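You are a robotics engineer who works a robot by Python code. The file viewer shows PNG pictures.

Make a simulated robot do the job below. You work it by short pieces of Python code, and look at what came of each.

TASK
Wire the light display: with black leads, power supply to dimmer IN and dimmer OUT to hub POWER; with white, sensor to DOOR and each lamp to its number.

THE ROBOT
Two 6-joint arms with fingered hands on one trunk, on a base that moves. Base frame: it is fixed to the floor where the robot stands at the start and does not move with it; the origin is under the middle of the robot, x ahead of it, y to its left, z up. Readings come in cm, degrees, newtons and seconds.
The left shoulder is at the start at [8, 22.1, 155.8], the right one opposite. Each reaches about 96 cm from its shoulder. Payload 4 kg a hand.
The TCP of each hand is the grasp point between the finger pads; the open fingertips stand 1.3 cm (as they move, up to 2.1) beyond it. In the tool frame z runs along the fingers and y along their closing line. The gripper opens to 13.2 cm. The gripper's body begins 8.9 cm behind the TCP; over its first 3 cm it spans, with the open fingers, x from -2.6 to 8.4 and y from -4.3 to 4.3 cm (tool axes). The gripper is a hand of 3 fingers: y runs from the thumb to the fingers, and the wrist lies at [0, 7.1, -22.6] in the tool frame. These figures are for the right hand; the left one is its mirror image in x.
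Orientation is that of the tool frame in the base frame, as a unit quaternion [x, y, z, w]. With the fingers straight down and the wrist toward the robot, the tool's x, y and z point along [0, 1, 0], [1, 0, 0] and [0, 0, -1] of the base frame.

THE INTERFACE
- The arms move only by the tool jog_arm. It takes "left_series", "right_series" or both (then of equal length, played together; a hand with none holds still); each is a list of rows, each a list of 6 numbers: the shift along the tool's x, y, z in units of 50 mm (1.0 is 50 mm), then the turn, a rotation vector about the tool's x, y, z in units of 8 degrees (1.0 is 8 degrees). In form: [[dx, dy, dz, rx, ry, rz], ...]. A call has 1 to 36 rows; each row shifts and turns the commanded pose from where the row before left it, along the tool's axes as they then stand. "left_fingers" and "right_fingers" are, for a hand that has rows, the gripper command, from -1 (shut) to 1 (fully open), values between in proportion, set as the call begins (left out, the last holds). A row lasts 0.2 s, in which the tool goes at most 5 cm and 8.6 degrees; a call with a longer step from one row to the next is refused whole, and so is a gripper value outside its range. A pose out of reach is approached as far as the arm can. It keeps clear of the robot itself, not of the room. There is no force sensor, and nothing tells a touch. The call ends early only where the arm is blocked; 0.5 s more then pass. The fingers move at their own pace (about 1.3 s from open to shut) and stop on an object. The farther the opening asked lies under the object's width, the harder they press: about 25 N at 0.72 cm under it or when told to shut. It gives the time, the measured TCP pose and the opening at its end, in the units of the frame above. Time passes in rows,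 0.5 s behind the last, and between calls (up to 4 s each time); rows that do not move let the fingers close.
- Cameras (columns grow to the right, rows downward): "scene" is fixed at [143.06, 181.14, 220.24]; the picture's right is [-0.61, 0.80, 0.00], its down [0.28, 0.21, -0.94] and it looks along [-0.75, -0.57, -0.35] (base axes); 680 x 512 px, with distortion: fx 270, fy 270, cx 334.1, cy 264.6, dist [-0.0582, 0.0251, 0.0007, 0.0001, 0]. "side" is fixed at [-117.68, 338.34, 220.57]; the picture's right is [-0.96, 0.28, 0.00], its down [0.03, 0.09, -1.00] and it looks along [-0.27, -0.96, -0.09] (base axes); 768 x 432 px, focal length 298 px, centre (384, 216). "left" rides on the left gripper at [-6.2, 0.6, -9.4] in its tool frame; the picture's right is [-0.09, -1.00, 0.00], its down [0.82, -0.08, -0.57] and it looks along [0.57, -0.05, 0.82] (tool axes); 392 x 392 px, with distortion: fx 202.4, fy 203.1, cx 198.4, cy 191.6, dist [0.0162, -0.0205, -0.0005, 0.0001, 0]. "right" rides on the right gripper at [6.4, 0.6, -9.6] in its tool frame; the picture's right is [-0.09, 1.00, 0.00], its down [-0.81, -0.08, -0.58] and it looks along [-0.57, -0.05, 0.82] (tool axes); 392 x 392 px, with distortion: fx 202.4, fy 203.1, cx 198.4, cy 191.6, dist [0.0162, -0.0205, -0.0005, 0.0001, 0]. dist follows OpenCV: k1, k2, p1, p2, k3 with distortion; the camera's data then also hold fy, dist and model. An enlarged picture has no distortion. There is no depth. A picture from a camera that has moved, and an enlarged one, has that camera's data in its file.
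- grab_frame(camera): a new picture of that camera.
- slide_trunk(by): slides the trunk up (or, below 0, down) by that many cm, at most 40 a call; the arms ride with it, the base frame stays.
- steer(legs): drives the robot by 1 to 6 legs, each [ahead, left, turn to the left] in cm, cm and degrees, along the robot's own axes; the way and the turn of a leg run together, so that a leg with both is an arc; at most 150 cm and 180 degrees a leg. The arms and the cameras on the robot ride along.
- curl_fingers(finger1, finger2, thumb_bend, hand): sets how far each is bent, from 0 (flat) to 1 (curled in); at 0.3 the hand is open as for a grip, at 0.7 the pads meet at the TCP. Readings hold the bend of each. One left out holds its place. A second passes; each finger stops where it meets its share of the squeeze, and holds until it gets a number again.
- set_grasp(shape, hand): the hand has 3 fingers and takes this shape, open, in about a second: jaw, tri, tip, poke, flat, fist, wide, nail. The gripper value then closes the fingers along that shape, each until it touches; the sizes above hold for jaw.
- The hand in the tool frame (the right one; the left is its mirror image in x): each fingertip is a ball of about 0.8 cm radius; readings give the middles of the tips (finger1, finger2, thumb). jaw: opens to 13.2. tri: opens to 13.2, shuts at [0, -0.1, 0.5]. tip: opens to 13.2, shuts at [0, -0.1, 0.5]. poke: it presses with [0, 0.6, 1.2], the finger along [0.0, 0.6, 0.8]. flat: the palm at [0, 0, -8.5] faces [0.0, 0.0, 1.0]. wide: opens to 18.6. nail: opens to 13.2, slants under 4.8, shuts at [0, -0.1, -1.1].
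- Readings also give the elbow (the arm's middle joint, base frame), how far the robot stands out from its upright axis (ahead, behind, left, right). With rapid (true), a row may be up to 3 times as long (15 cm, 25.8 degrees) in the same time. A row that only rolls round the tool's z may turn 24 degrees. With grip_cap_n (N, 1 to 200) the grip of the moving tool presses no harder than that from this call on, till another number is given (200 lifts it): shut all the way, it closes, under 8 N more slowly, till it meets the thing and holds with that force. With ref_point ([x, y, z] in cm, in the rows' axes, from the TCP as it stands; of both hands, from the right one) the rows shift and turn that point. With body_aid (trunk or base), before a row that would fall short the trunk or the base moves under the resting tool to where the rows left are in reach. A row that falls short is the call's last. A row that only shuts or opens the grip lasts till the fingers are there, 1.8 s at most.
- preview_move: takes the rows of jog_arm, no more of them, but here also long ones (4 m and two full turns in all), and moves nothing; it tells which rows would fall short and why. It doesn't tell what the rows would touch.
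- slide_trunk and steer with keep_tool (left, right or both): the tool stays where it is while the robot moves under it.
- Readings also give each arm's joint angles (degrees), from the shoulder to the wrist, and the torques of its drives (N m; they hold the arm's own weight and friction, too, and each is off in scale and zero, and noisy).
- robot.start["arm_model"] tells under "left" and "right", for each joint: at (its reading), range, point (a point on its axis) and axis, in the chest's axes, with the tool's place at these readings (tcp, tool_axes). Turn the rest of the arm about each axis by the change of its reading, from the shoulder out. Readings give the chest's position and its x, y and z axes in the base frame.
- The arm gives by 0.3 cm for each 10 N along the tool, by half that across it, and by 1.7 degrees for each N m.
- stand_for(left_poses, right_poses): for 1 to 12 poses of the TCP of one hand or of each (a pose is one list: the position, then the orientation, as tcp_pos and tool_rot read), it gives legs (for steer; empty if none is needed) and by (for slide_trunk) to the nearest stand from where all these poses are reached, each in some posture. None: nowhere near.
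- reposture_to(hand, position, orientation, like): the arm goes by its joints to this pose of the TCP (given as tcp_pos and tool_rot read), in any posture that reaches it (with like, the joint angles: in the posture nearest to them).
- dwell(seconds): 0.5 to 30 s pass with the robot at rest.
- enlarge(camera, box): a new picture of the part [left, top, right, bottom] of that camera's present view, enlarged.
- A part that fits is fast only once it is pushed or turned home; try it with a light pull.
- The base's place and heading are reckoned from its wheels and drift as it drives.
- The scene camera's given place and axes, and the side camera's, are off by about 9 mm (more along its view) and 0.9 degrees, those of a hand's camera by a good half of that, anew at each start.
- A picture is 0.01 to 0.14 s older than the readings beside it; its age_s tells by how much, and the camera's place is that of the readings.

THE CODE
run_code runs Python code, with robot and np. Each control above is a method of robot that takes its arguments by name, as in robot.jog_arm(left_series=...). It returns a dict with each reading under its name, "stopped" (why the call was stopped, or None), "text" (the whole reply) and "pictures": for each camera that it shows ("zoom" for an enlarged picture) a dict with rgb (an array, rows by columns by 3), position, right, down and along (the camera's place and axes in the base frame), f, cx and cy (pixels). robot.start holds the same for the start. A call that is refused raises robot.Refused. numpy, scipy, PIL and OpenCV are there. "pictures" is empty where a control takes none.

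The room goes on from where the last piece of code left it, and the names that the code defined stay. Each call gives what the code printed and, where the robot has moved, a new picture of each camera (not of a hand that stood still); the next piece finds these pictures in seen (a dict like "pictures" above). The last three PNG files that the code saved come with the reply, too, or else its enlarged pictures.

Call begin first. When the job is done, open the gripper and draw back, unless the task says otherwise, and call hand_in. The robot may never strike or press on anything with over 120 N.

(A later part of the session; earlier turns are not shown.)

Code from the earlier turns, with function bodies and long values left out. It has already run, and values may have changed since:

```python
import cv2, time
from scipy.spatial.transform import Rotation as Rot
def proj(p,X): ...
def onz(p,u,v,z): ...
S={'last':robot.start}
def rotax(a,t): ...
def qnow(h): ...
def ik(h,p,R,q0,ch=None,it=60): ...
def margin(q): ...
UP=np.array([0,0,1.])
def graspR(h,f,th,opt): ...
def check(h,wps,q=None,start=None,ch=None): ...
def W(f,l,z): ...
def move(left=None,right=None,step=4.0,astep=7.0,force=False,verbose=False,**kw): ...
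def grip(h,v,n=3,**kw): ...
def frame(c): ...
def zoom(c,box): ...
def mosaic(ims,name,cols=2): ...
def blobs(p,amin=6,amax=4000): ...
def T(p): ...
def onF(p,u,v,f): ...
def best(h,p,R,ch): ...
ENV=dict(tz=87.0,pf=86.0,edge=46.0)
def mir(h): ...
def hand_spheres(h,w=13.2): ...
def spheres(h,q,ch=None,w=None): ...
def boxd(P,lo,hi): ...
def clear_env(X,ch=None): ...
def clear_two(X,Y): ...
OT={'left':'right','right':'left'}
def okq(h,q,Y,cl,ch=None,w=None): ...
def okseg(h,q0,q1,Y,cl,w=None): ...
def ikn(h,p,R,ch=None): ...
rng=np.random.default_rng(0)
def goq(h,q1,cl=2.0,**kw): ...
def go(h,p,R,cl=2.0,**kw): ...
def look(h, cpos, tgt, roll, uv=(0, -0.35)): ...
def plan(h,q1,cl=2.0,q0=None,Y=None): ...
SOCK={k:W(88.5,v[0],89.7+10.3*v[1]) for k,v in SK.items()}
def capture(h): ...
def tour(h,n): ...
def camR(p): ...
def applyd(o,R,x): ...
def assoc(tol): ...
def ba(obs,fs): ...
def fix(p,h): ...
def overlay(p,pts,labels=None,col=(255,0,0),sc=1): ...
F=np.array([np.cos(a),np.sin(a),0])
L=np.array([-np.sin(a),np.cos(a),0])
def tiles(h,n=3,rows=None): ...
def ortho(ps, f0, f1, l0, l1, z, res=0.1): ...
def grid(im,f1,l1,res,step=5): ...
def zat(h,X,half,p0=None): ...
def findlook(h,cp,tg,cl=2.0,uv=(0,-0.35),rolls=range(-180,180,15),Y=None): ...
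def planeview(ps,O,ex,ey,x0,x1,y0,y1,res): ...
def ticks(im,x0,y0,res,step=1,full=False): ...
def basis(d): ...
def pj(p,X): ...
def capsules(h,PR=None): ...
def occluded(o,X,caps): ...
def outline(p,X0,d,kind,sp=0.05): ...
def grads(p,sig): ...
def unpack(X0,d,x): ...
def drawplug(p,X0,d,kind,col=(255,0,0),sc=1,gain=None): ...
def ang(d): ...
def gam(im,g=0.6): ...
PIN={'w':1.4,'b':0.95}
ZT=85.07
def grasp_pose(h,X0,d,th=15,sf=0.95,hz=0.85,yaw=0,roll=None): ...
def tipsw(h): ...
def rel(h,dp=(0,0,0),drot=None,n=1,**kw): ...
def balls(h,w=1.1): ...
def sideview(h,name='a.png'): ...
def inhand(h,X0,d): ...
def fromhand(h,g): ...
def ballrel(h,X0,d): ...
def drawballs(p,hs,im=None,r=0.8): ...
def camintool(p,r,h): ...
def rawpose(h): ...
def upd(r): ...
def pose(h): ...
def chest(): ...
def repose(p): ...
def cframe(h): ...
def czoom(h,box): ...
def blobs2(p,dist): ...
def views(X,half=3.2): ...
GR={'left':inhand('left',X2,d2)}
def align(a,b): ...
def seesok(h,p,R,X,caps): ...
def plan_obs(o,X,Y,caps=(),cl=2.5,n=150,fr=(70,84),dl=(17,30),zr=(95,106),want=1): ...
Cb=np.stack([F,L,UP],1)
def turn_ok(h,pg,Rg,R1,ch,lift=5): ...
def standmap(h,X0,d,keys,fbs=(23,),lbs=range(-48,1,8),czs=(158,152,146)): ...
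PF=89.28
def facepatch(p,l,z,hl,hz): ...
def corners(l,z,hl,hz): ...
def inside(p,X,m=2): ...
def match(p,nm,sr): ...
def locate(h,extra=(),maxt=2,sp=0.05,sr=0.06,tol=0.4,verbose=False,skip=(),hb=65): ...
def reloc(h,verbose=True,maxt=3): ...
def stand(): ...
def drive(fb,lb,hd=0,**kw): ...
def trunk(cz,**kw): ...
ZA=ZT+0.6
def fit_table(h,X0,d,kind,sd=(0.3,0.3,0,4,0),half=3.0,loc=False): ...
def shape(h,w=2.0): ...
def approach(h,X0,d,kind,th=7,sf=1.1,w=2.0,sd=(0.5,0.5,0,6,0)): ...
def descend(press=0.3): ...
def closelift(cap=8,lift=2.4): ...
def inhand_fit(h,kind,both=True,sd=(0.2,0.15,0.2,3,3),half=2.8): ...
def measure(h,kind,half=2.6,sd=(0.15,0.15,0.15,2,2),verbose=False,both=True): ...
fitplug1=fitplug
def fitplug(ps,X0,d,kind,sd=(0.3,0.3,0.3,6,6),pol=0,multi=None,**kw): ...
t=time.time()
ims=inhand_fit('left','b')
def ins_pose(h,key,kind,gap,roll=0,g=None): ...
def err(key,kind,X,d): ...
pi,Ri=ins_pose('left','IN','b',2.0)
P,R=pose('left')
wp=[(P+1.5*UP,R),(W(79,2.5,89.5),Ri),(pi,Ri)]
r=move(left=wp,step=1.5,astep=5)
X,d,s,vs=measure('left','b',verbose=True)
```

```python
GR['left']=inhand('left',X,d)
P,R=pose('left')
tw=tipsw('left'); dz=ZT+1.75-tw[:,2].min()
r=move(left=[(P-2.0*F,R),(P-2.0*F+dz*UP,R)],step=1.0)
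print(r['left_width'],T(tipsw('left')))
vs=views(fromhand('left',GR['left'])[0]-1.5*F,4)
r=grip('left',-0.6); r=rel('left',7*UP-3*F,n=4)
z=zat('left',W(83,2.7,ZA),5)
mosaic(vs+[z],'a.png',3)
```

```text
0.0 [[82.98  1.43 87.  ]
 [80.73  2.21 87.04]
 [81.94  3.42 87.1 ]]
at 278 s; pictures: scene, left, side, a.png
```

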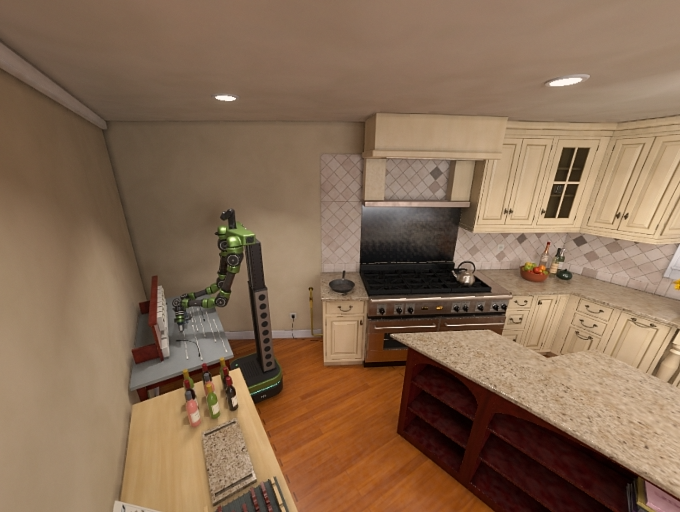

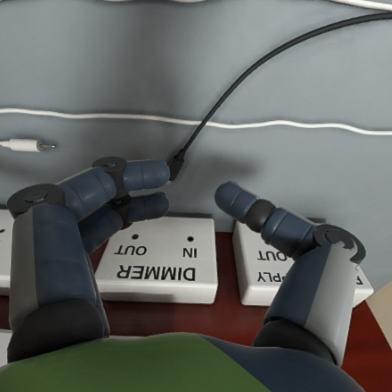

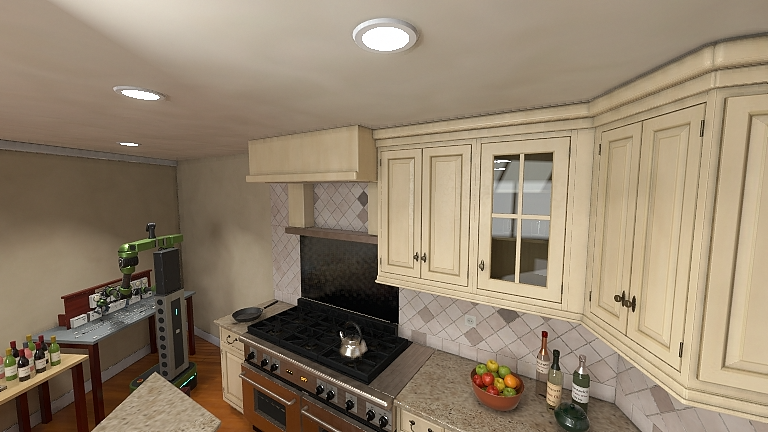

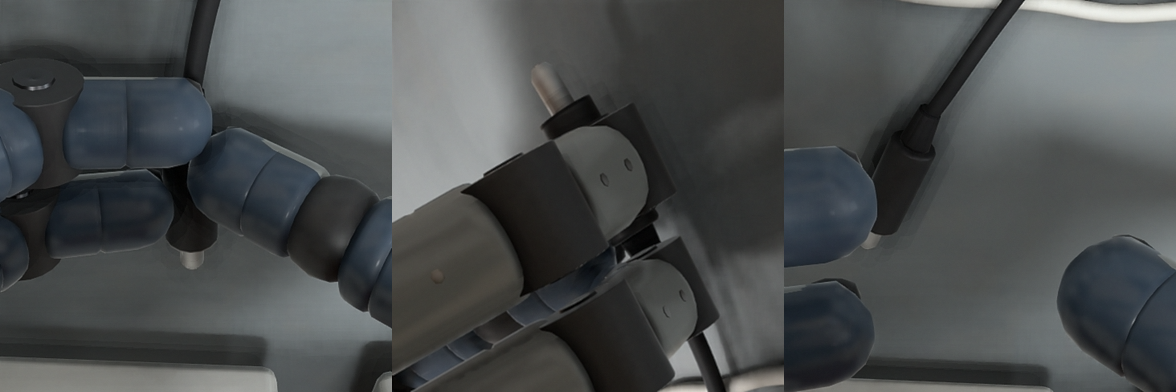

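```python
def pinch_geom(h):
    xr=1.2 if h=='right' else -1.2
    return np.array([xr,1.125,0.5]),np.array([0,-1.125,0.4])
def pinchR(h,d,th,roll=0):
    Fr,Th=pinch_geom(h); w=Fr-Th; w/=np.linalg.norm(w); z=np.array([0,0,1.]); z=z-w*(z@w); z/=np.linalg.norm(z)
    R0=graspR(h,d,th,'A'); R=np.stack([R0[:,1],R0[:,2],np.cross(R0[:,1],R0[:,2])],1)@np.stack([w,z,np.cross(w,z)],1).T
    return rotax(d,np.radians(roll))@R
def pinch_pose(h,X0,d,th=45,s=1.7,hz=1.0,roll=0):
    d=np.array([d[0],d[1],0.]); d/=np.linalg.norm(d); R=pinchR(h,d,th,roll); Fr,Th=pinch_geom(h)
    C=X0-s*d; C[2]=ZT+hz; return C-R@((Fr+Th)/2),R
def shape(h,w=2.0,sh='jaw'):
    if S['last'][h+'_shape']!=sh: upd(robot.set_grasp(shape=sh,hand=h))
    if abs(S['last'][h+'_width']-w)>0.2: grip(h,w/6.6-1+0.005)
Xg=onz(z,92,240,ZA); Xr=onz(z,135,150,ZA); dg=(Xg-Xr)/np.linalg.norm(Xg-Xr); print(T(Xg),ang(dg))
X0,d,s,z=fit_table('left',Xg-0.5*dg,dg,'b',(0.4,0.3,0,5,0),3.2,True); print(T(X0),ang(d),s)
rel('left',2*UP-2*F,n=1); shape('left',2.2)
pg,Rg=pinch_pose('left',X0,d); print(T(pg),ikn('left',pg,Rg))
go('left',pg+4*UP,Rg,0.5)
vs=views(X0-1.2*d,3.0)
for k,z_ in zip(('left','right'),vs): locate(k,[z_],verbose=True)
for z_ in vs: repose(z_)
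X1,d1,s=fitplug(vs,X0,d,'b',sd=(0.15,0.15,0.15,2,1.5),pol=-1); print(T(X1),ang(d1),s)
mosaic([drawplug(z_,X1,d1,'b') for z_ in vs],'a.png')
```

```text
[84.58 -0.02 85.67] [-22.52   0.  ]
[84.   -0.02 85.67] [-23.35   0.  ] 0.6221742314428108
[82.62  0.91 86.75] [-20.23   2.52  77.38 -37.01 -60.53 -38.07]
left locate ['H1t', 'HP', 'HPt', 'IN', 'INt', 'L4', 'dim1'] shift [ 0.07  0.04 -0.03] [ 0.13  0.04 -0.01] res 2.0
right locate ['IN', 'INt', 'OUT', 'OUTt', 'PSt', 'dim1', 'dim2', 'ps2'] shift [-0.05 -0.05 -0.06] [-0.07 -0.03  0.15] res 3.8
[84.04 -0.   85.54] [-22.54  -0.18] 0.5211165216316908
at 284 s; pictures: scene, left, side, a.png
```

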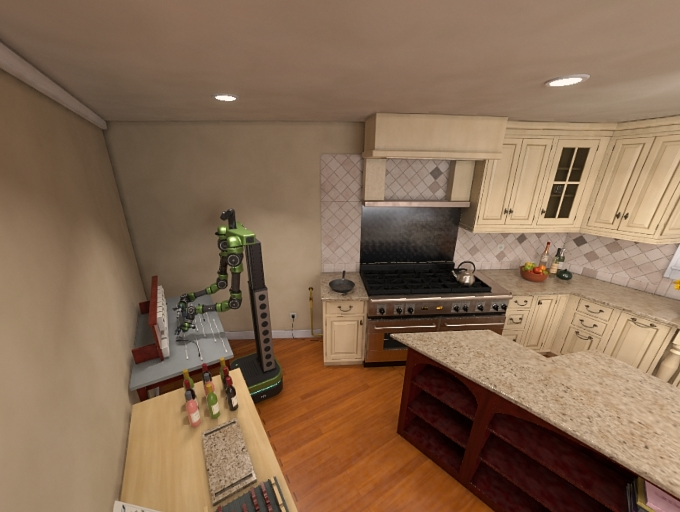

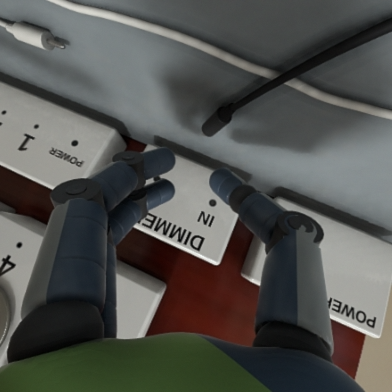

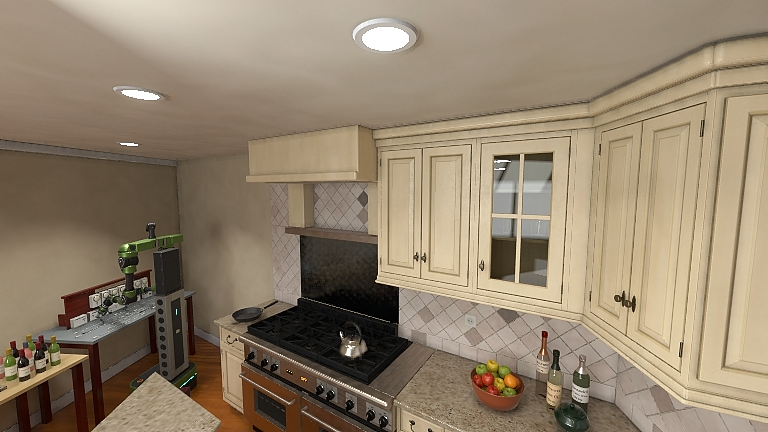

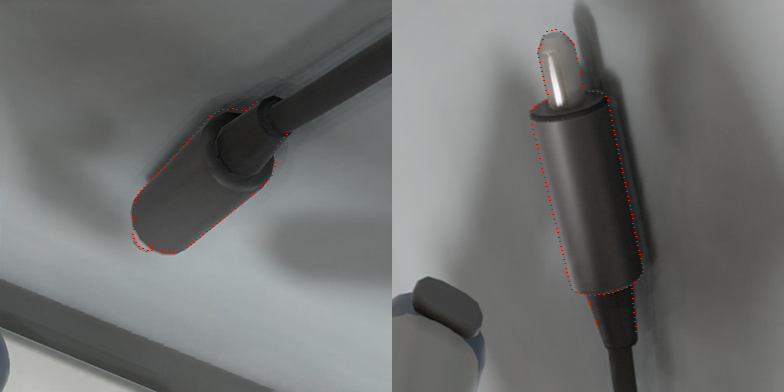

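```python
ZT=84.96; ZA=ZT+0.59
X0,d=X1.copy(),d1.copy()
shape('left',1.8)
pg,Rg=pinch_pose('left',X0,d,45,1.6,1.0)
r=move(left=[(pg+1.5*UP,Rg),(pg+0.5*UP,Rg)],step=1)
for i in range(5):
    locate('left',maxt=1); print(ballrel('left',X0,d).ravel(),np.array(r['left_joint torques']))
    if i<4: r=rel('left',-0.2*UP)
vs=views(X0-1.2*d,3.0)
mosaic([drawplug(z_,X0,d,'b') for z_ in vs],'a.png')
```

```text
[ 0.1  -0.53  2.67 -1.35 -1.73  1.25 -1.84  1.97  0.79] [ 0.34 11.5  -1.02  8.11 -0.33  0.52  0.38]
[-0.   -0.61  2.4  -1.46 -1.81  0.98 -1.82  1.79  0.6 ] [ 0.95 10.53 -0.93  7.26 -0.1   0.37  0.2 ]
[ 0.05 -0.59  2.4  -1.4  -1.79  0.96 -1.77  1.81  0.59] [-0.6   8.38 -0.95  5.51  0.26  0.07  0.01]
[ 0.04 -0.58  2.4  -1.4  -1.78  0.97 -1.77  1.81  0.59] [-0.13  6.44 -1.04  4.69  0.67  0.03 -0.15]
[ 0.07 -0.52  2.34 -1.37 -1.72  0.9  -1.86  1.88  0.45] [-0.52  5.4  -0.97  3.71  0.89 -0.35 -0.34]
at 289 s; pictures: scene, left, side, a.png
```

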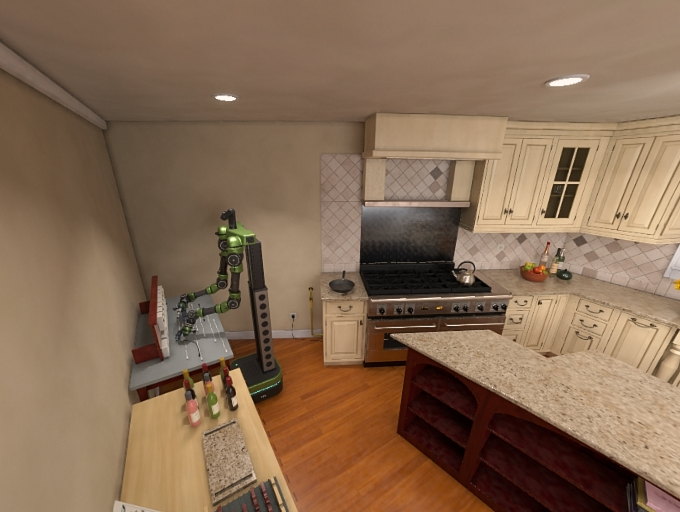

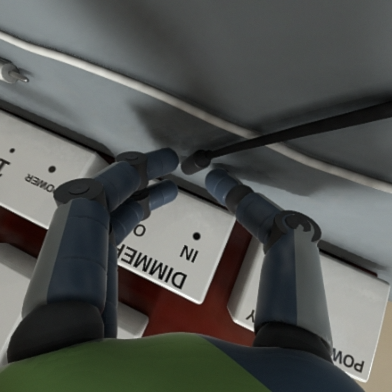

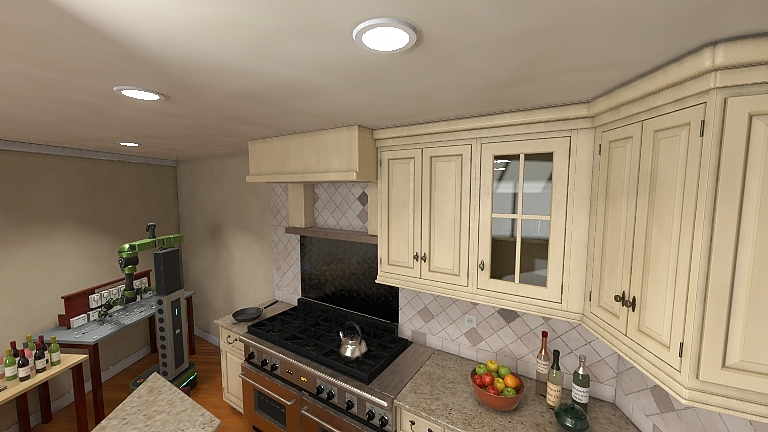

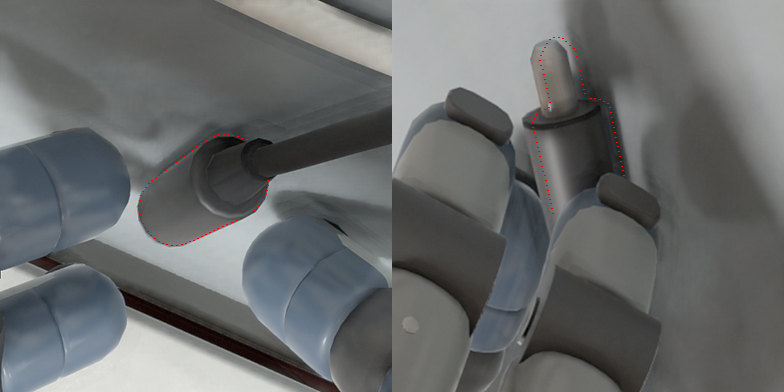

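```python
r=rel('left',0.5*UP)
for ro in (-6,6):
    pg,Rg=pinch_pose('left',X0,d,45,1.6,1.0,ro); print(ro,(pg+np.array(pinch_geom('left'))@Rg.T)[:,2]-ZT)
ro=6 if (pinch_pose('left',X0,d,45,1.6,1.0,6)[1]@(pinch_geom('left')[0]-pinch_geom('left')[1]))[2]<0 else -6
pg,Rg=pinch_pose('left',X0,d,45,1.6,1.05,ro)
locate('left',maxt=1); r=move(left=[(pg+0.4*UP,Rg)],step=1,astep=3)
locate('left',maxt=1); r=move(left=[(pg-0.35*UP,Rg)],step=0.4)
locate('left',maxt=1); print(ballrel('left',X0,d).ravel())
r=grip('left',-1,n=4,grip_cap_n=6); print(r['left_width'],r['left_fingertips'],r['left_bend'])
locate('left',maxt=1); print(ballrel('left',X0,d).ravel()); GR['left']=inhand('left',X0,d); print(GR['left'])
v1=views(X0-1.2*d,3.0)
r=rel('left',2.4*UP,n=5); print(r['left_width'],r['left_fingertips'])
ims=inhand_fit('left','b'); mosaic(v1+ims,'a.png')
```

```text
-6 [1.13 0.87]
6 [0.87 1.13]
[ 0.05 -0.56  2.12 -1.38 -1.61  0.56 -1.82  2.07  0.56]
0.42 [[-1.24, 1.35, 0.56], [1.2, 0.45, 0.43], [-0.01, -0.78, 0.28]] [0.68, 0.72, 0.72]
[-0.22  0.26  1.76 -1.38 -1.55  0.3  -1.47  0.88  0.74]
(array([0.06, 0.28, 1.81]), array([0.63, 0.31, 0.71]))
0.0 [[-1.24, 0.69, 0.4], [1.27, 0.48, 0.42], [0.02, -0.41, 0.14]]
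inhand [ 0.74 -0.02  0.71] [0.74 0.2  0.64] 0.51 balls [ 0.31 -0.29  0.66 -1.52 -1.27 -0.76 -0.98  0.18 -0.08]
at 296 s; pictures: scene, left, side, a.png
```

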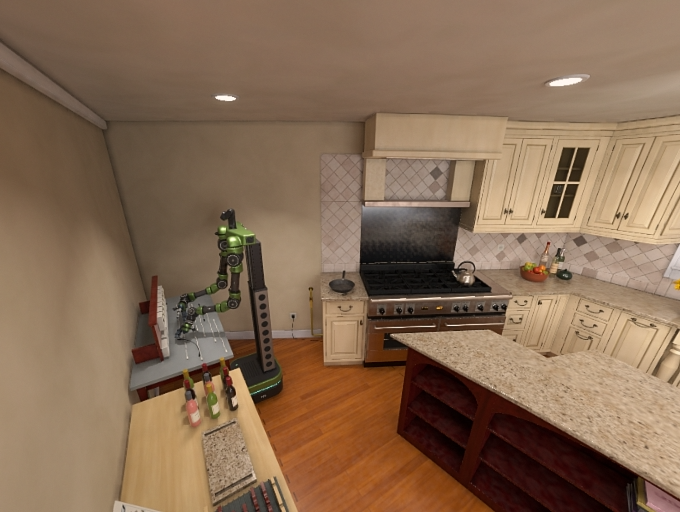

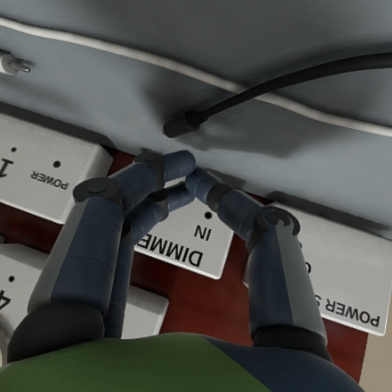

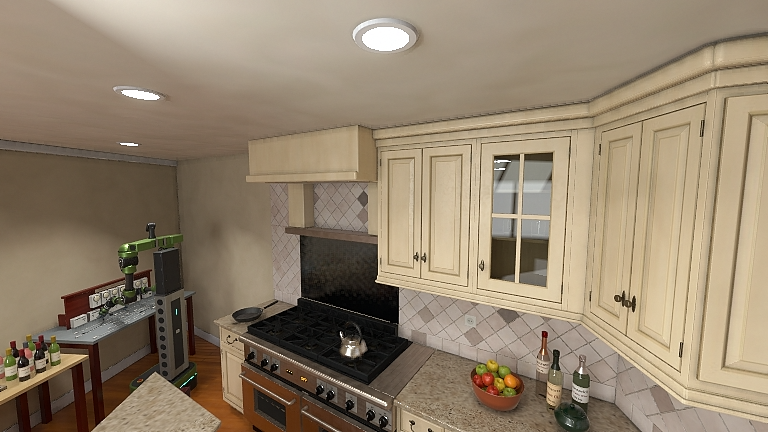

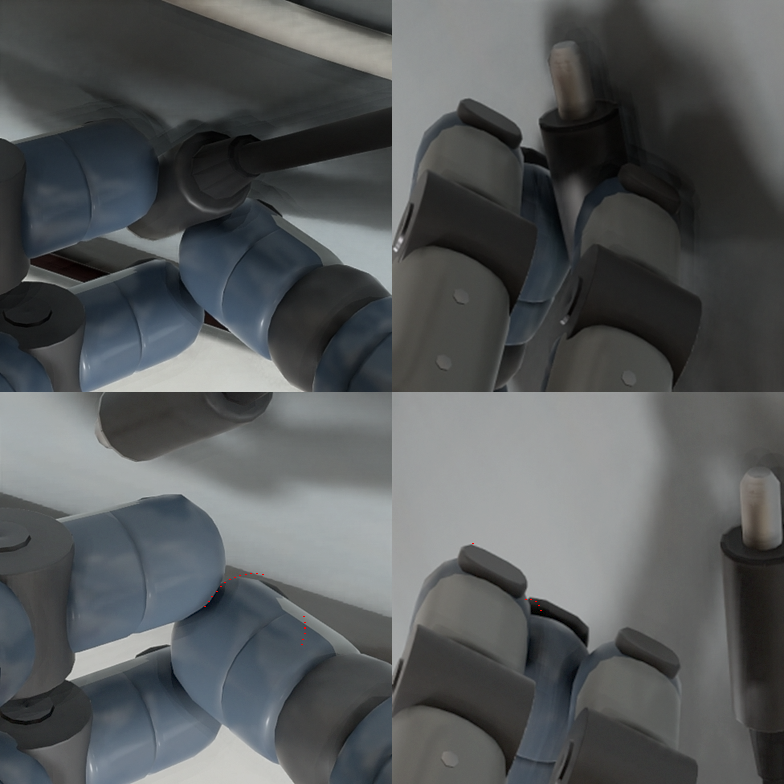

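```python
rel('left',4*UP-3*F,n=2); shape('left',13.2)
go('left',W(68,10,104),graspR('left',F,25,'A'),0.5)
def topview(h,f0,f1,l0,l1,res=0.05,n=3,rows=(0,1,2),z=None):
    return grid(ortho(tiles(h,n,rows),f0,f1,l0,l1,ZT+0.3 if z is None else z,res),f1,l1,res,5)
mosaic([topview('left',58,90,-12,40,0.05)],'a.png',1)
```

```text
Traceback (most recent call last):
  File "code56", line 2, in <module>
    rel('left',4*UP-3*F,n=2); shape('left',13.2)
                              ~~~~~^^^^^^^^^^^^^
  File "code53", line 14, in shape
    if abs(S['last'][h+'_width']-w)>0.2: grip(h,w/6.6-1+0.005)
                                         ~~~~^^^^^^^^^^^^^^^^^
  File "code12", line 4, in grip
    return upd(robot.jog_arm(**{h+'_series':Z*n,h+'_fingers':float(v)},**kw))
               ~~~~~~~~~~~~~^^^^^^^^^^^^^^^^^^^^^^^^^^^^^^^^^^^^^^^^^^^^^^^^
Refused: 1.005 is not a number from -1 to 1
at 298 s; pictures: scene, left, side
```

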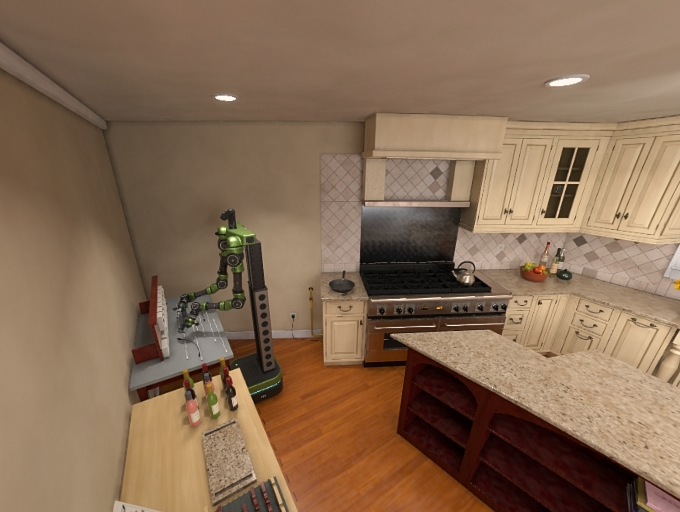

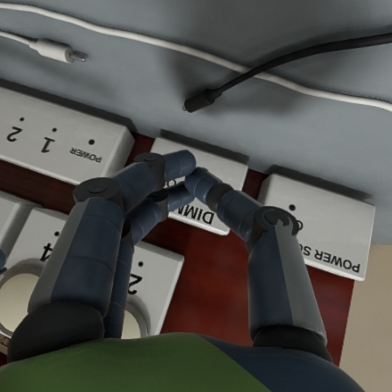

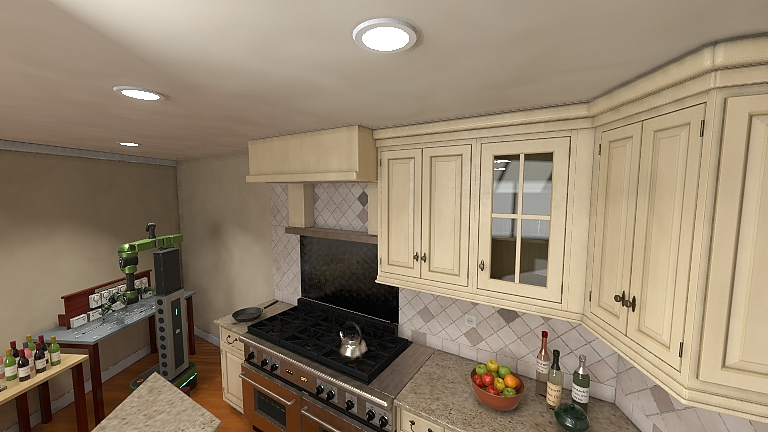

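```python
def shape(h,w=2.0,sh='jaw'):
    if S['last'][h+'_shape']!=sh: upd(robot.set_grasp(shape=sh,hand=h))
    if abs(S['last'][h+'_width']-w)>0.2: grip(h,min(1,w/6.6-1+0.005))
def golook(h,tg,dist=(24,32),tilt=(0,25),cl=1.5,n=120,uvr=((-0.1,0.1),(-0.45,-0.1))):
    Y=spheres(OT[h],qnow(OT[h])); q0=qnow(h); out=[]
    for k in range(n):
        az=rng.uniform(0,2*np.pi); t=np.radians(rng.uniform(*tilt)); cp=tg+rng.uniform(*dist)*(np.cos(t)*UP+np.sin(t)*(np.cos(az)*F+np.sin(az)*L))
        p,R=look(h,cp,tg+1e-3*F,rng.uniform(-180,180),(rng.uniform(*uvr[0]),rng.uniform(*uvr[1]))); q,e=ik(h,p,R,q0,it=30)
        if e<0.05 and margin(q)>4 and q[4]<-15 and okq(h,q,Y,cl): out.append((np.abs(q-q0).max()+np.degrees(t),p,R))
    for _,p,R in sorted(out,key=lambda x:x[0])[:5]:
        try: return go(h,p,R,min(cl,1.0))
        except RuntimeError as e: print(e)
    raise RuntimeError('no view')
rel('left',3*UP-3*F,n=2); shape('left',13.2)
golook('left',W(73,13,85))
mosaic([topview('left',58,90,-12,40,0.05)],'a.png',1)
```

```text
Traceback (most recent call last):
  File "code57", line 17, in <module>
    mosaic([topview('left',58,90,-12,40,0.05)],'a.png',1)
            ^^^^^^^
NameError: name 'topview' is not defined
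at 303 s; pictures: scene, left, side
```

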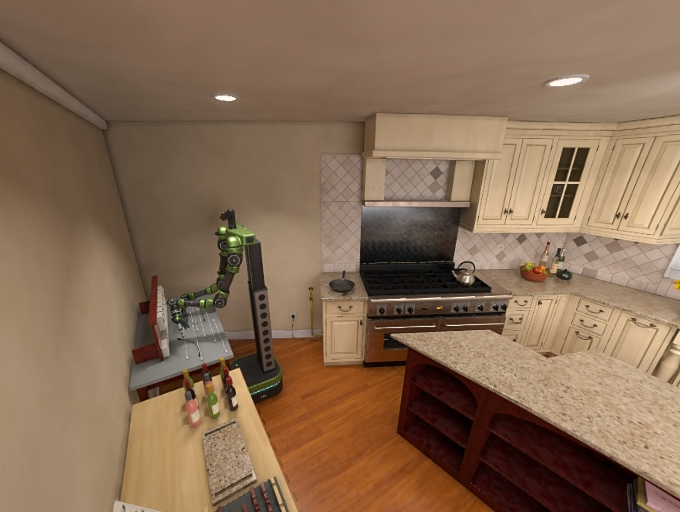

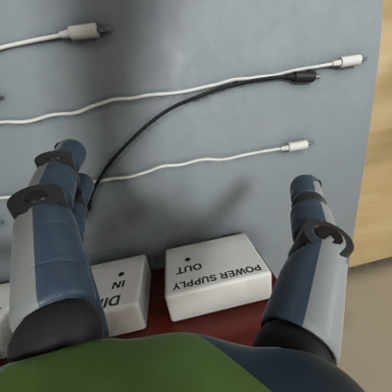

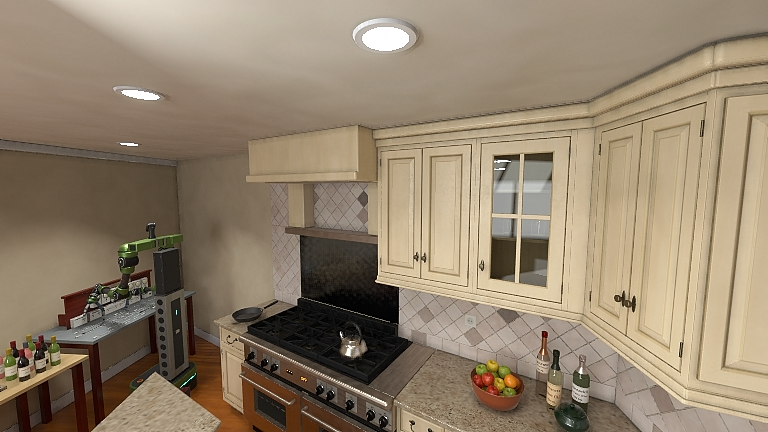

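```python
def topview(h,f0,f1,l0,l1,res=0.05,n=3,rows=(0,1,2),z=None):
    z=ZT+0.3 if z is None else z; p0=cframe(h); s=392/n; tl=[]
    FF,LL=np.meshgrid(np.linspace(f0,f1,30),np.linspace(l0,l1,30)); X=FF.reshape(-1,1)*F+LL.reshape(-1,1)*L+z*UP
    X=X[(X-p0['position'])@p0['along']>0.5*np.linalg.norm(X-p0['position'],axis=1)]; uv=proj(p0,X)
    for i in rows:
        for j in range(n):
            if np.any((uv[:,0]>j*s)&(uv[:,0]<(j+1)*s)&(uv[:,1]>i*s)&(uv[:,1]<min(340,(i+1)*s))): tl.append(czoom(h,[max(0,j*s-3),max(0,i*s-3),min(392,(j+1)*s+3),min(392,(i+1)*s+3)]))
    im=ortho(tl,f0,f1,l0,l1,z,res); im=grid(im,f1,l1,res,5)
    for f in np.arange(np.ceil(f0/5)*5,f1,5):
        for l in np.arange(np.ceil(l0/5)*5,l1,5): cv2.circle(im,(int(round((l1-l)/res)),int(round((f1-f)/res))),1,(255,0,0),-1)
    return im
mosaic([topview('left',58,90,-8,38,0.06)],'a.png',1)
```

```text
at 303 s; pictures: a.png
```

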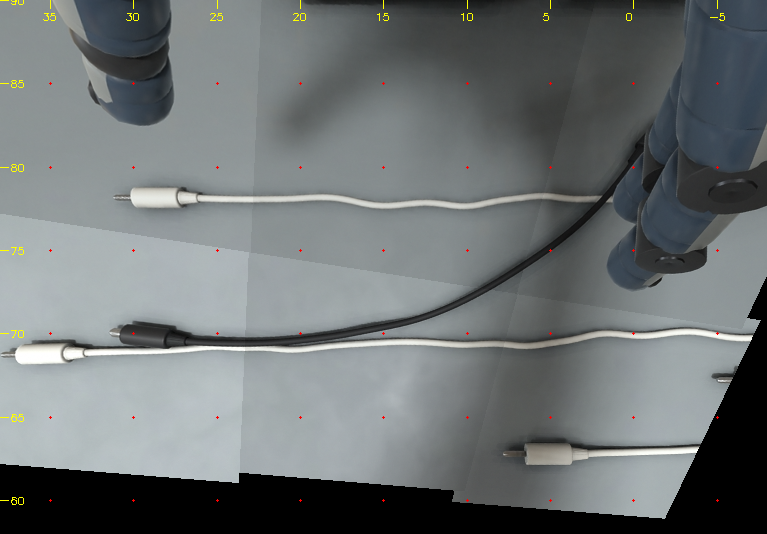

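```python
def cord_pose(h,X,d,hz=1.05,opt='A'):
    d=np.array([d[0],d[1],0.]); d/=np.linalg.norm(d); R=graspR(h,d,0,opt); b=balls(h)
    C=np.array(X,float); C[2]=ZT+hz; return C-R@np.array([0,0,-1.12]),R
Xc=W(73.25,7.8,ZT+0.2); dc=0.49*F-0.87*L; dc/=np.linalg.norm(dc)
pg,Rg=cord_pose('left',Xc,dc); print(ikn('left',pg,Rg))
shape('left',1.6,'nail')
go('left',pg+3*UP,Rg,0.3)
r=move(left=[(pg+0.5*UP,Rg),(pg-0.35*UP,Rg)],step=0.7)
print(T(tipsw('left')))
v1=views(Xc+0.5*UP,3)
r=grip('left',-1,n=4,grip_cap_n=8); print(r['left_width'],r['left_fingertips'])
v2=views(Xc+0.5*UP,3)
r=rel('left',3.3*UP,n=6); print(r['left_width'],r['left_fingertips'])
v3=views(Xc+3.3*UP,3.5)
mosaic([v1[0],v2[0],v3[0],v1[1],v2[1],v3[1]],'a.png',3)
```

```text
[ -16.41   -1.09   85.45  -33.13  -59.12 -122.31]
[[72.47  6.22 85.94]
 [71.3   8.28 85.78]
 [74.82  8.8  86.07]]
0.0 [[-1.14, 0.4, -1.05], [1.27, 0.59, -1.01], [0.02, -1.04, -1.17]]
0.0 [[-1.19, 0.45, -1.19], [1.17, 0.5, -1.03], [-0.01, -0.83, -1.22]]
at 315 s; pictures: scene, left, side, a.png
```

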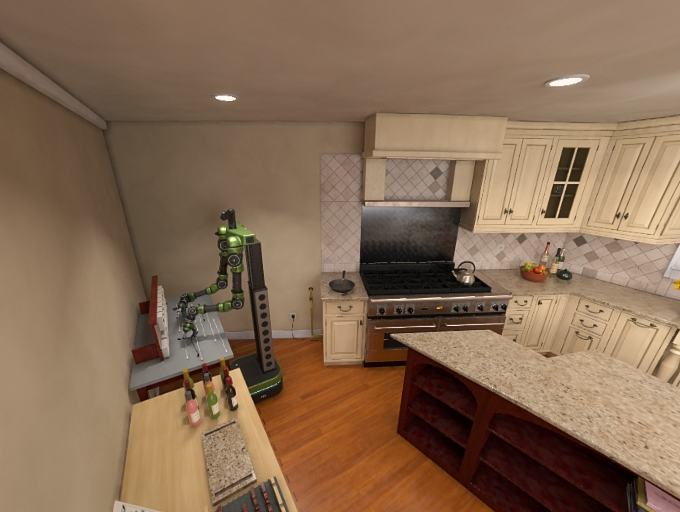

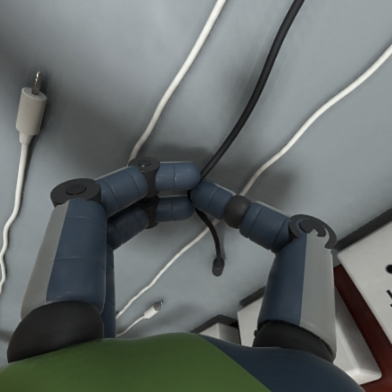

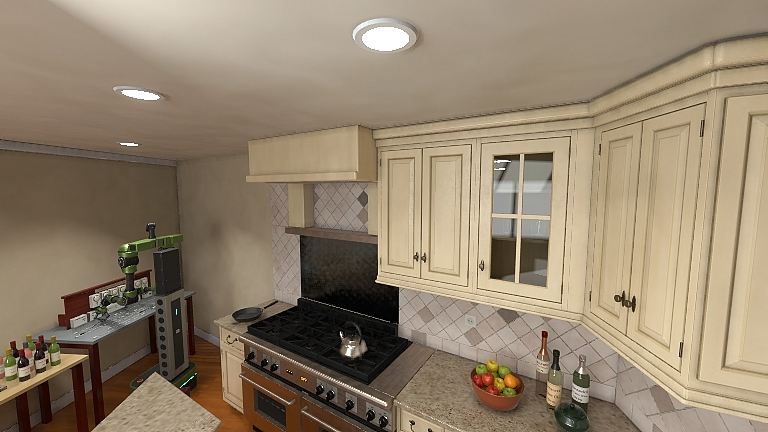

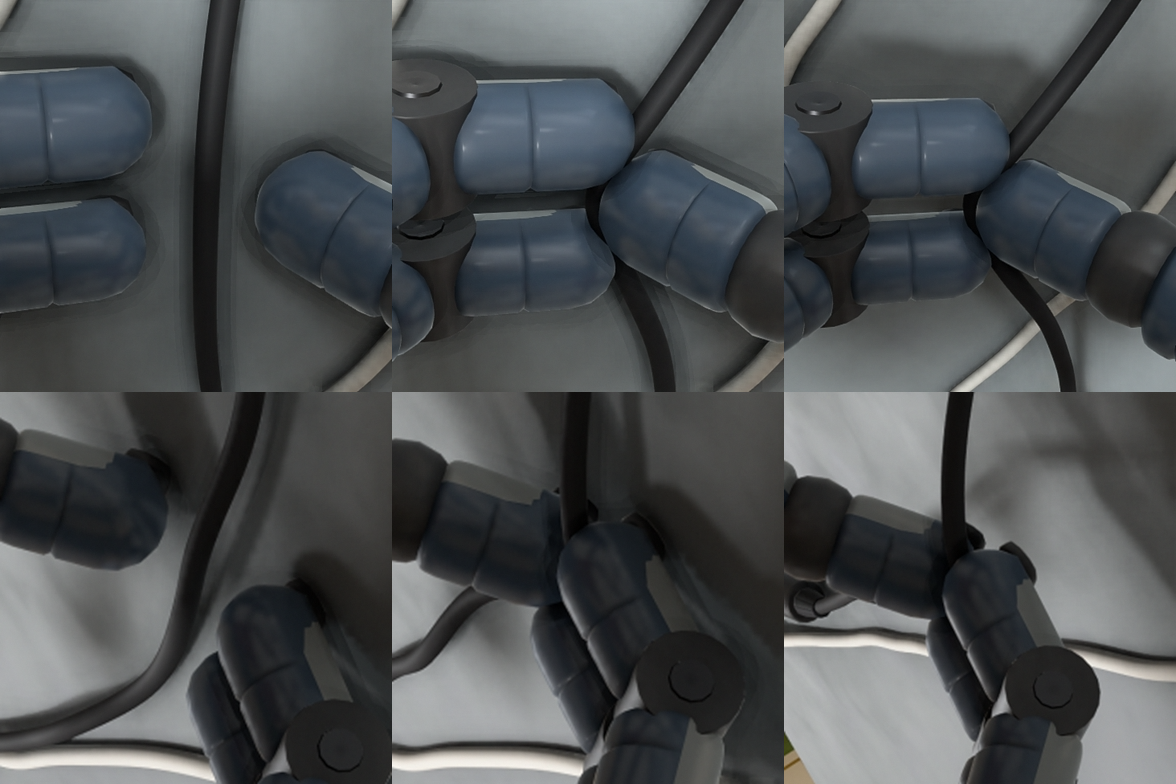

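```python
ims=[]
for k in range(2):
    r=rel('left',3.5*UP,n=4); print(r['left_width'],r['left_fingertips'])
    X=W(77,4,ZT+5)
    z=zat('right',X,11); ims.append(ticks(planeview([z],W(0,2,ZT),F,-UP,66,88,-14,2,0.04),66,-14,0.04,2))
z=zoom('scene',[165,305,225,365])
mosaic(ims+[z],'a.png')
```

```text
0.0 [[-1.19, 0.45, -1.19], [1.17, 0.5, -1.03], [-0.01, -0.83, -1.22]]
0.0 [[-1.19, 0.45, -1.19], [1.17, 0.5, -1.03], [-0.01, -0.83, -1.22]]
at 318 s; pictures: scene, left, side, a.png
```

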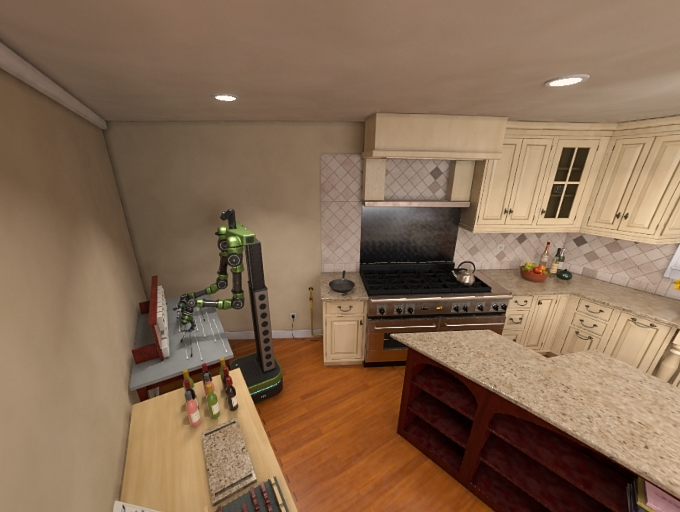

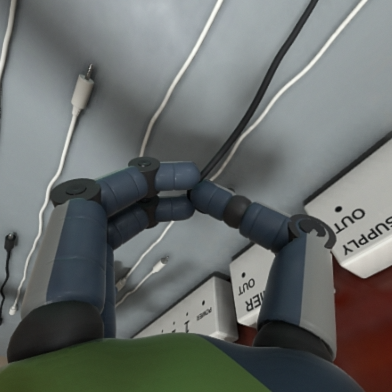

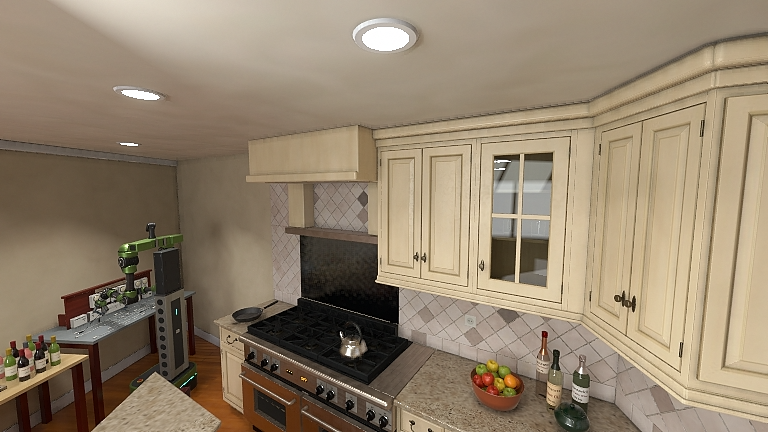

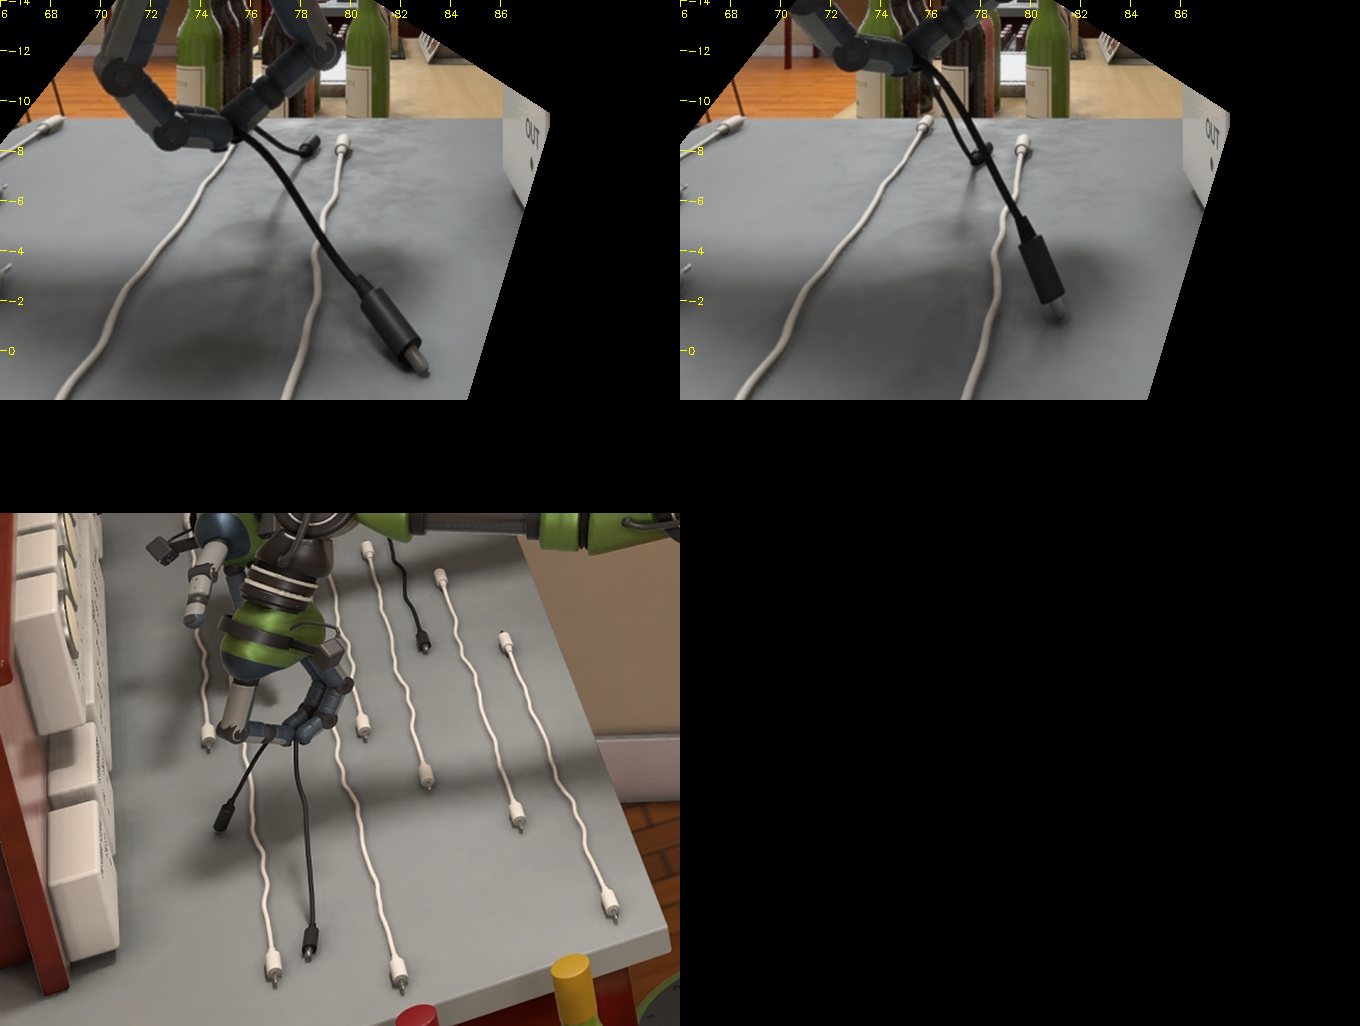

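```python
def hand_spheres(h,w=13.2):
    y=w/2+0.8; k=min(1,w/13.2)
    yd=y+1.8*(1-k)-0.6*k; yp=4.9*(1-k)+5.9*k; zd=-0.8*(1-k)-1.7*k; zp=-4.2*(1-k)-5*k
    s=[]
    for x in (1.2,-1.2): s+=[(x,y,0.5,1.0),(x,yd,zd,1.0),(x,(yd+yp)/2,(zd+zp)/2,1.0),(x,yp,zp,1.25),(x,(yp+2.8)/2,-7,1.3)]
    s+=[(0,-y,0.4,1.05),(0,-(y+yp)/2,(0.4+zp)/2,1.1),(0,-yp,zp,1.35),(0,-(yp+2.8)/2,-7,1.4)]
    s+=[(0,1.6,-11.3,2.9),(0,-1.6,-11.3,2.9),(-2.9,0.8,-12,1.7),(7.0,0.6,-10.4,1.9),(4.5,0.6,-11,1.6),(0,2.4,-16,3.5),(0,4.5,-19,4),(0,7.1,-22.6,5.6)]
    s=np.array(s,float); s[:,:3]*=mir(h); return s
ENV.update(tz=ZT,pf=PF,edge=47)
def clear_env(X,ch=None):
    P=T(X[:,:3]); r=X[:,3]
    d=[boxd(P,[ENV['edge'],-90,70],[130,40,ZT])-r, boxd(P,[PF,-69,70],[130,20,94.7])-r, boxd(P,[PF,-64,97],[130,1.5,110.5])-r,boxd(P,[PF-0.9,-63,103.2],[130,1,109.8])-r,
       boxd(P,[91.5,-73,70],[130,24,121])-r, boxd(P,[40,43,0],[140,150,114])-r, boxd(P,[40,40,0],[140,150,84])-r]
    c,C=ch or chest(); Q=(X[:-3,:3]-c)@C
    d.append(boxd(Q,[-20,-10,-150],[7,10,15])-r[:-3])
    return min(x.min() for x in d)
def okq(h,q,Y,cl,ch=None,w=None):
    if margin(q)<2 or q[4]>-10 or q[2]<8: return False
    X=spheres(h,q,ch,w); return clear_env(X,ch)>cl and clear_two(X,Y)>max(cl,1.2)
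ROD=dict(k=42.,mp=1.0,mc=0.035,kink=25.)
def rod(P0,e,Lc):
    # cord of length Lc (to boot end) + rigid plug; returns body front centre and direction
    n=12; ds=Lc/n; t=np.tile(e,(n+1,1))
    for it in range(60):
        pts=P0+np.vstack([np.zeros(3),np.cumsum(t[:n]*ds,0)]); cm=pts[-1]+t[n]*2.3; new=[]; cur=e
        for i in range(n+1):
            M=np.cross((cm-pts[i])*ROD['mp']+ROD['mc']*ds*(pts[i:]-pts[i]).sum(0),-UP); w=ds*(0.5 if i in(0,n) else 1)
            cur=cur+np.cross(M*w/ROD['k'],cur); cur=cur/np.linalg.norm(cur); new.append(cur)
        new=np.array(new); dl=np.abs(new-t).max(); t=0.6*t+0.4*new; t/=np.linalg.norm(t,axis=1,keepdims=True)
        if dl<2e-3: break
    return pts[-1]+t[n]*3.6,t[n]
def hang(c,P,R,Lc,sgn=1):
    a=np.array([-1.,0,0])*mir(c)*sgn; k=np.radians(ROD['kink'])
    return rod(P+R@(a*1.2+np.array([0,-0.3,-0.6])),R@(np.cos(k)*a+np.sin(k)*np.array([0,-1.,0])),Lc)
P,R=pose('left'); X,d=hang('left',P,R,8.6); print(T(X),ang(d))
z=zat('right',X,6); locate('right',[z],maxt=1); 
mosaic([drawplug(z,X,d,'b'),zat('left',X,6)],'a.png')
```

```text
[81.41  1.97 87.68] [-35.56 -55.  ]
at 318 s; pictures: a.png
```

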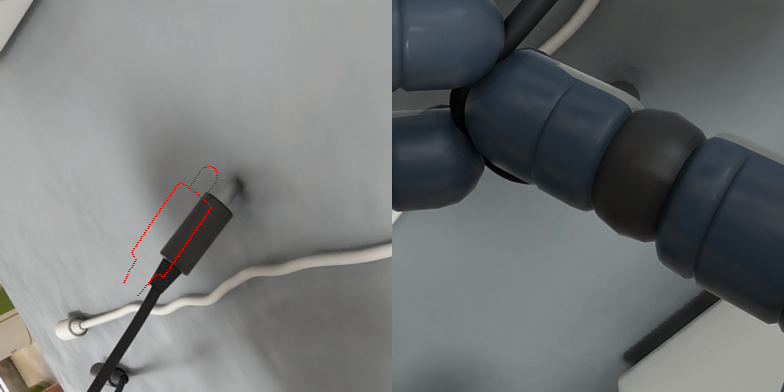

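```python
TH=14; SF=0.95
def agrasp(g,X0,d,roll,th=None,sf=None):
    th=TH if th is None else th; sf=SF if sf is None else sf
    R=rotax(d,np.radians(roll))@graspR(g,d,th,'A'); return X0-d*(sf+1.2*np.cos(np.radians(th)))-R@np.array([0,0,0.46]),R
def nominal_g(g):
    p,R=agrasp(g,np.zeros(3),F,0); return R.T@(-p),R.T@F
def ins_pose(h,key,kind,gap,roll=0,g=None):
    g=g or GR[h]; R0=rotax(F,np.radians(roll))@graspR(h,F,TH,'A'); R=align(R0@g[1],F)@R0
    return SOCK[key]-F*(PIN[kind]+gap)-R@g[0],R
def ikq(h,p,R,q0,ch=None):
    q,e=ik(h,p,R,q0,ch,it=40)
    if e>0.05 or q[4]>0 or margin(q)<0 or q[2]<0: q=ikn(h,p,R,ch)
    return q
def ins_ok(g,key,kind,ch,roll=0):
    q=ikn(g,*ins_pose(g,key,kind,-PIN[kind],roll,nominal_g(g)),ch)
    return None if q is None or q[2]<18 or margin(q)<6 else q
c,C=chest(); print(stand())
for fb,lb,hd in ((24,-6.5,0),(24,-3,0),(24,-3,15),(27,-6,20)):
    for cz in (152,146,140,134):
        ch=(W(fb,lb,cz),rotax(UP,np.radians(hd))@Cb); q=ins_ok('right','IN','b',ch); print(fb,lb,hd,cz,q if q is None else (np.round(q),int(margin(q))))
```

```text
(array([ 23.94,  -6.6 , 152.3 ]), np.float64(-1.0019102603910408))
24 -6.5 0 152 None
24 -6.5 0 146 (array([-37.,  48.,  27., -39., -93., -44.]), 22)
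24 -6.5 0 140 (array([ -37.,   43.,   47.,  -40., -104.,  -53.]), 10)
24 -6.5 0 134 None
24 -3 0 152 None
24 -3 0 146 (array([-35.,  40.,  42., -40., -97., -50.]), 18)
24 -3 0 140 (array([ -35.,   38.,   56.,  -41., -106.,  -58.]), 9)
24 -3 0 134 None
24 -3 15 152 (array([-21.,  29.,  52., -39., -96., -48.]), 19)
24 -3 15 146 (array([ -21.,   27.,   65.,  -41., -105.,  -56.]), 10)
24 -3 15 140 None
24 -3 15 134 None
27 -6 20 152 (array([ -20.,   24.,   60.,  -38., -101.,  -47.]), 13)
27 -6 20 146 None
27 -6 20 140 None
27 -6 20 134 None
at 318 s; pictures: none, as the robot has not moved
```

```python
def holderR(c,psi,lean,roll,sgn=1):
    d=np.cos(np.radians(psi))*F+np.sin(np.radians(psi))*L
    return rotax(d,np.radians(roll))@graspR(c,d,lean,'A' if sgn==1 else 'B')
def grasp_opts(g,X,d,Y,key,kind,ch=None,rolls=range(-90,91,15),iroll=0,cl=1.5,path=True):
    out=[]; q0=qnow(g); pi,Ri=ins_pose(g,key,kind,4,iroll,nominal_g(g))
    for ro in rolls:
        p,R=agrasp(g,X,d,ro); q=ikq(g,p,R,q0,ch)
        if q is None or margin(q)<7 or q[4]>-18 or q[2]<18: continue
        q0=q; Xs=spheres(g,q,ch,3.5); c2=clear_two(Xs,Y)
        if clear_env(Xs,ch)<1.0 or c2<cl: continue
        q2,e=ik(g,p-6*R[:,2],R,q,ch)
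        if e>0.05 or margin(q2)<4 or q2[4]>-12 or not okq(g,q2,Y,1.0,ch,3.5): continue
        m=margin(q)
        if path:
            ck=check(g,[(pi+4*UP-4*F,Ri),(pi,Ri)],q=q,start=(p,R),ch=ch)
            if ck['margin']<3 or ck['err']>0.1 or ck['q5']<12: continue
            m=min(m,ck['margin'])
        turn=np.degrees(np.linalg.norm(Rot.from_matrix(R.T@Ri).as_rotvec()))
        out.append((turn*0.3+max(0,20-m)+max(0,5-c2)*4,ro,p,R,q,round(c2,1),int(m),int(turn)))
    return sorted(out,key=lambda x:x[0])
def plan_present(c,Lc,key,kind,start=None,q0=None,ch=None,sgn=1,n=60,fr=(60,74),lr=None,zr=(96,104),psir=None,iroll=0):
    g=OT[c]; P0,R0=start or pose(c); q0=qnow(c) if q0 is None else q0; out=[]; sg=1 if c=='left' else -1
    l0=T(P0)[1]; lr=lr or (l0-8,l0+8); psir=psir or sorted((-sg*20,-sg*130))
    for k in range(n*5):
        psi=rng.uniform(*psir); lean=rng.uniform(15,65); ro=rng.uniform(-35,35); R=holderR(c,psi,lean,ro,sgn); P=W(rng.uniform(*fr),rng.uniform(*lr),rng.uniform(*zr))
        ck=check(c,[(P,R)],q=q0,start=(P0,R0),ch=ch)
        if ck['margin']<3 or ck['err']>0.1 or ck['q5']<12: continue
        Y=spheres(c,ck['q'],ch,0.5)
        if clear_env(Y,ch)<2: continue
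        X,d=hang(c,P,R,Lc,sgn)
        if X[2]<ZT+5 or T(X)[0]>80: continue
        o=grasp_opts(g,X,d,Y,key,kind,ch,rolls=range(-75,76,25),iroll=iroll,cl=2.5); n-=1
        if o: out.append((o[0][0]-3*len(o)+0.3*np.linalg.norm(P-P0)+max(0,12-ck['margin']),P,R,X,d,o[0],(int(psi),int(lean),int(ro))))
        if n<=0: break
    out.sort(key=lambda x:x[0])
    for x in out[:3]: print('present %.0f'%x[0],T(x[1]),x[6],'plug',T(x[3]),ang(x[4]),'roll',x[5][1],x[5][5:])
    return out
trunk(146,keep_tool='both')
t=time.time(); pp=plan_present('left',8.6,'IN','b',n=40); print(time.time()-t,len(pp))
```

```text
31.852668523788452 0
at 319 s; pictures: scene, side
```

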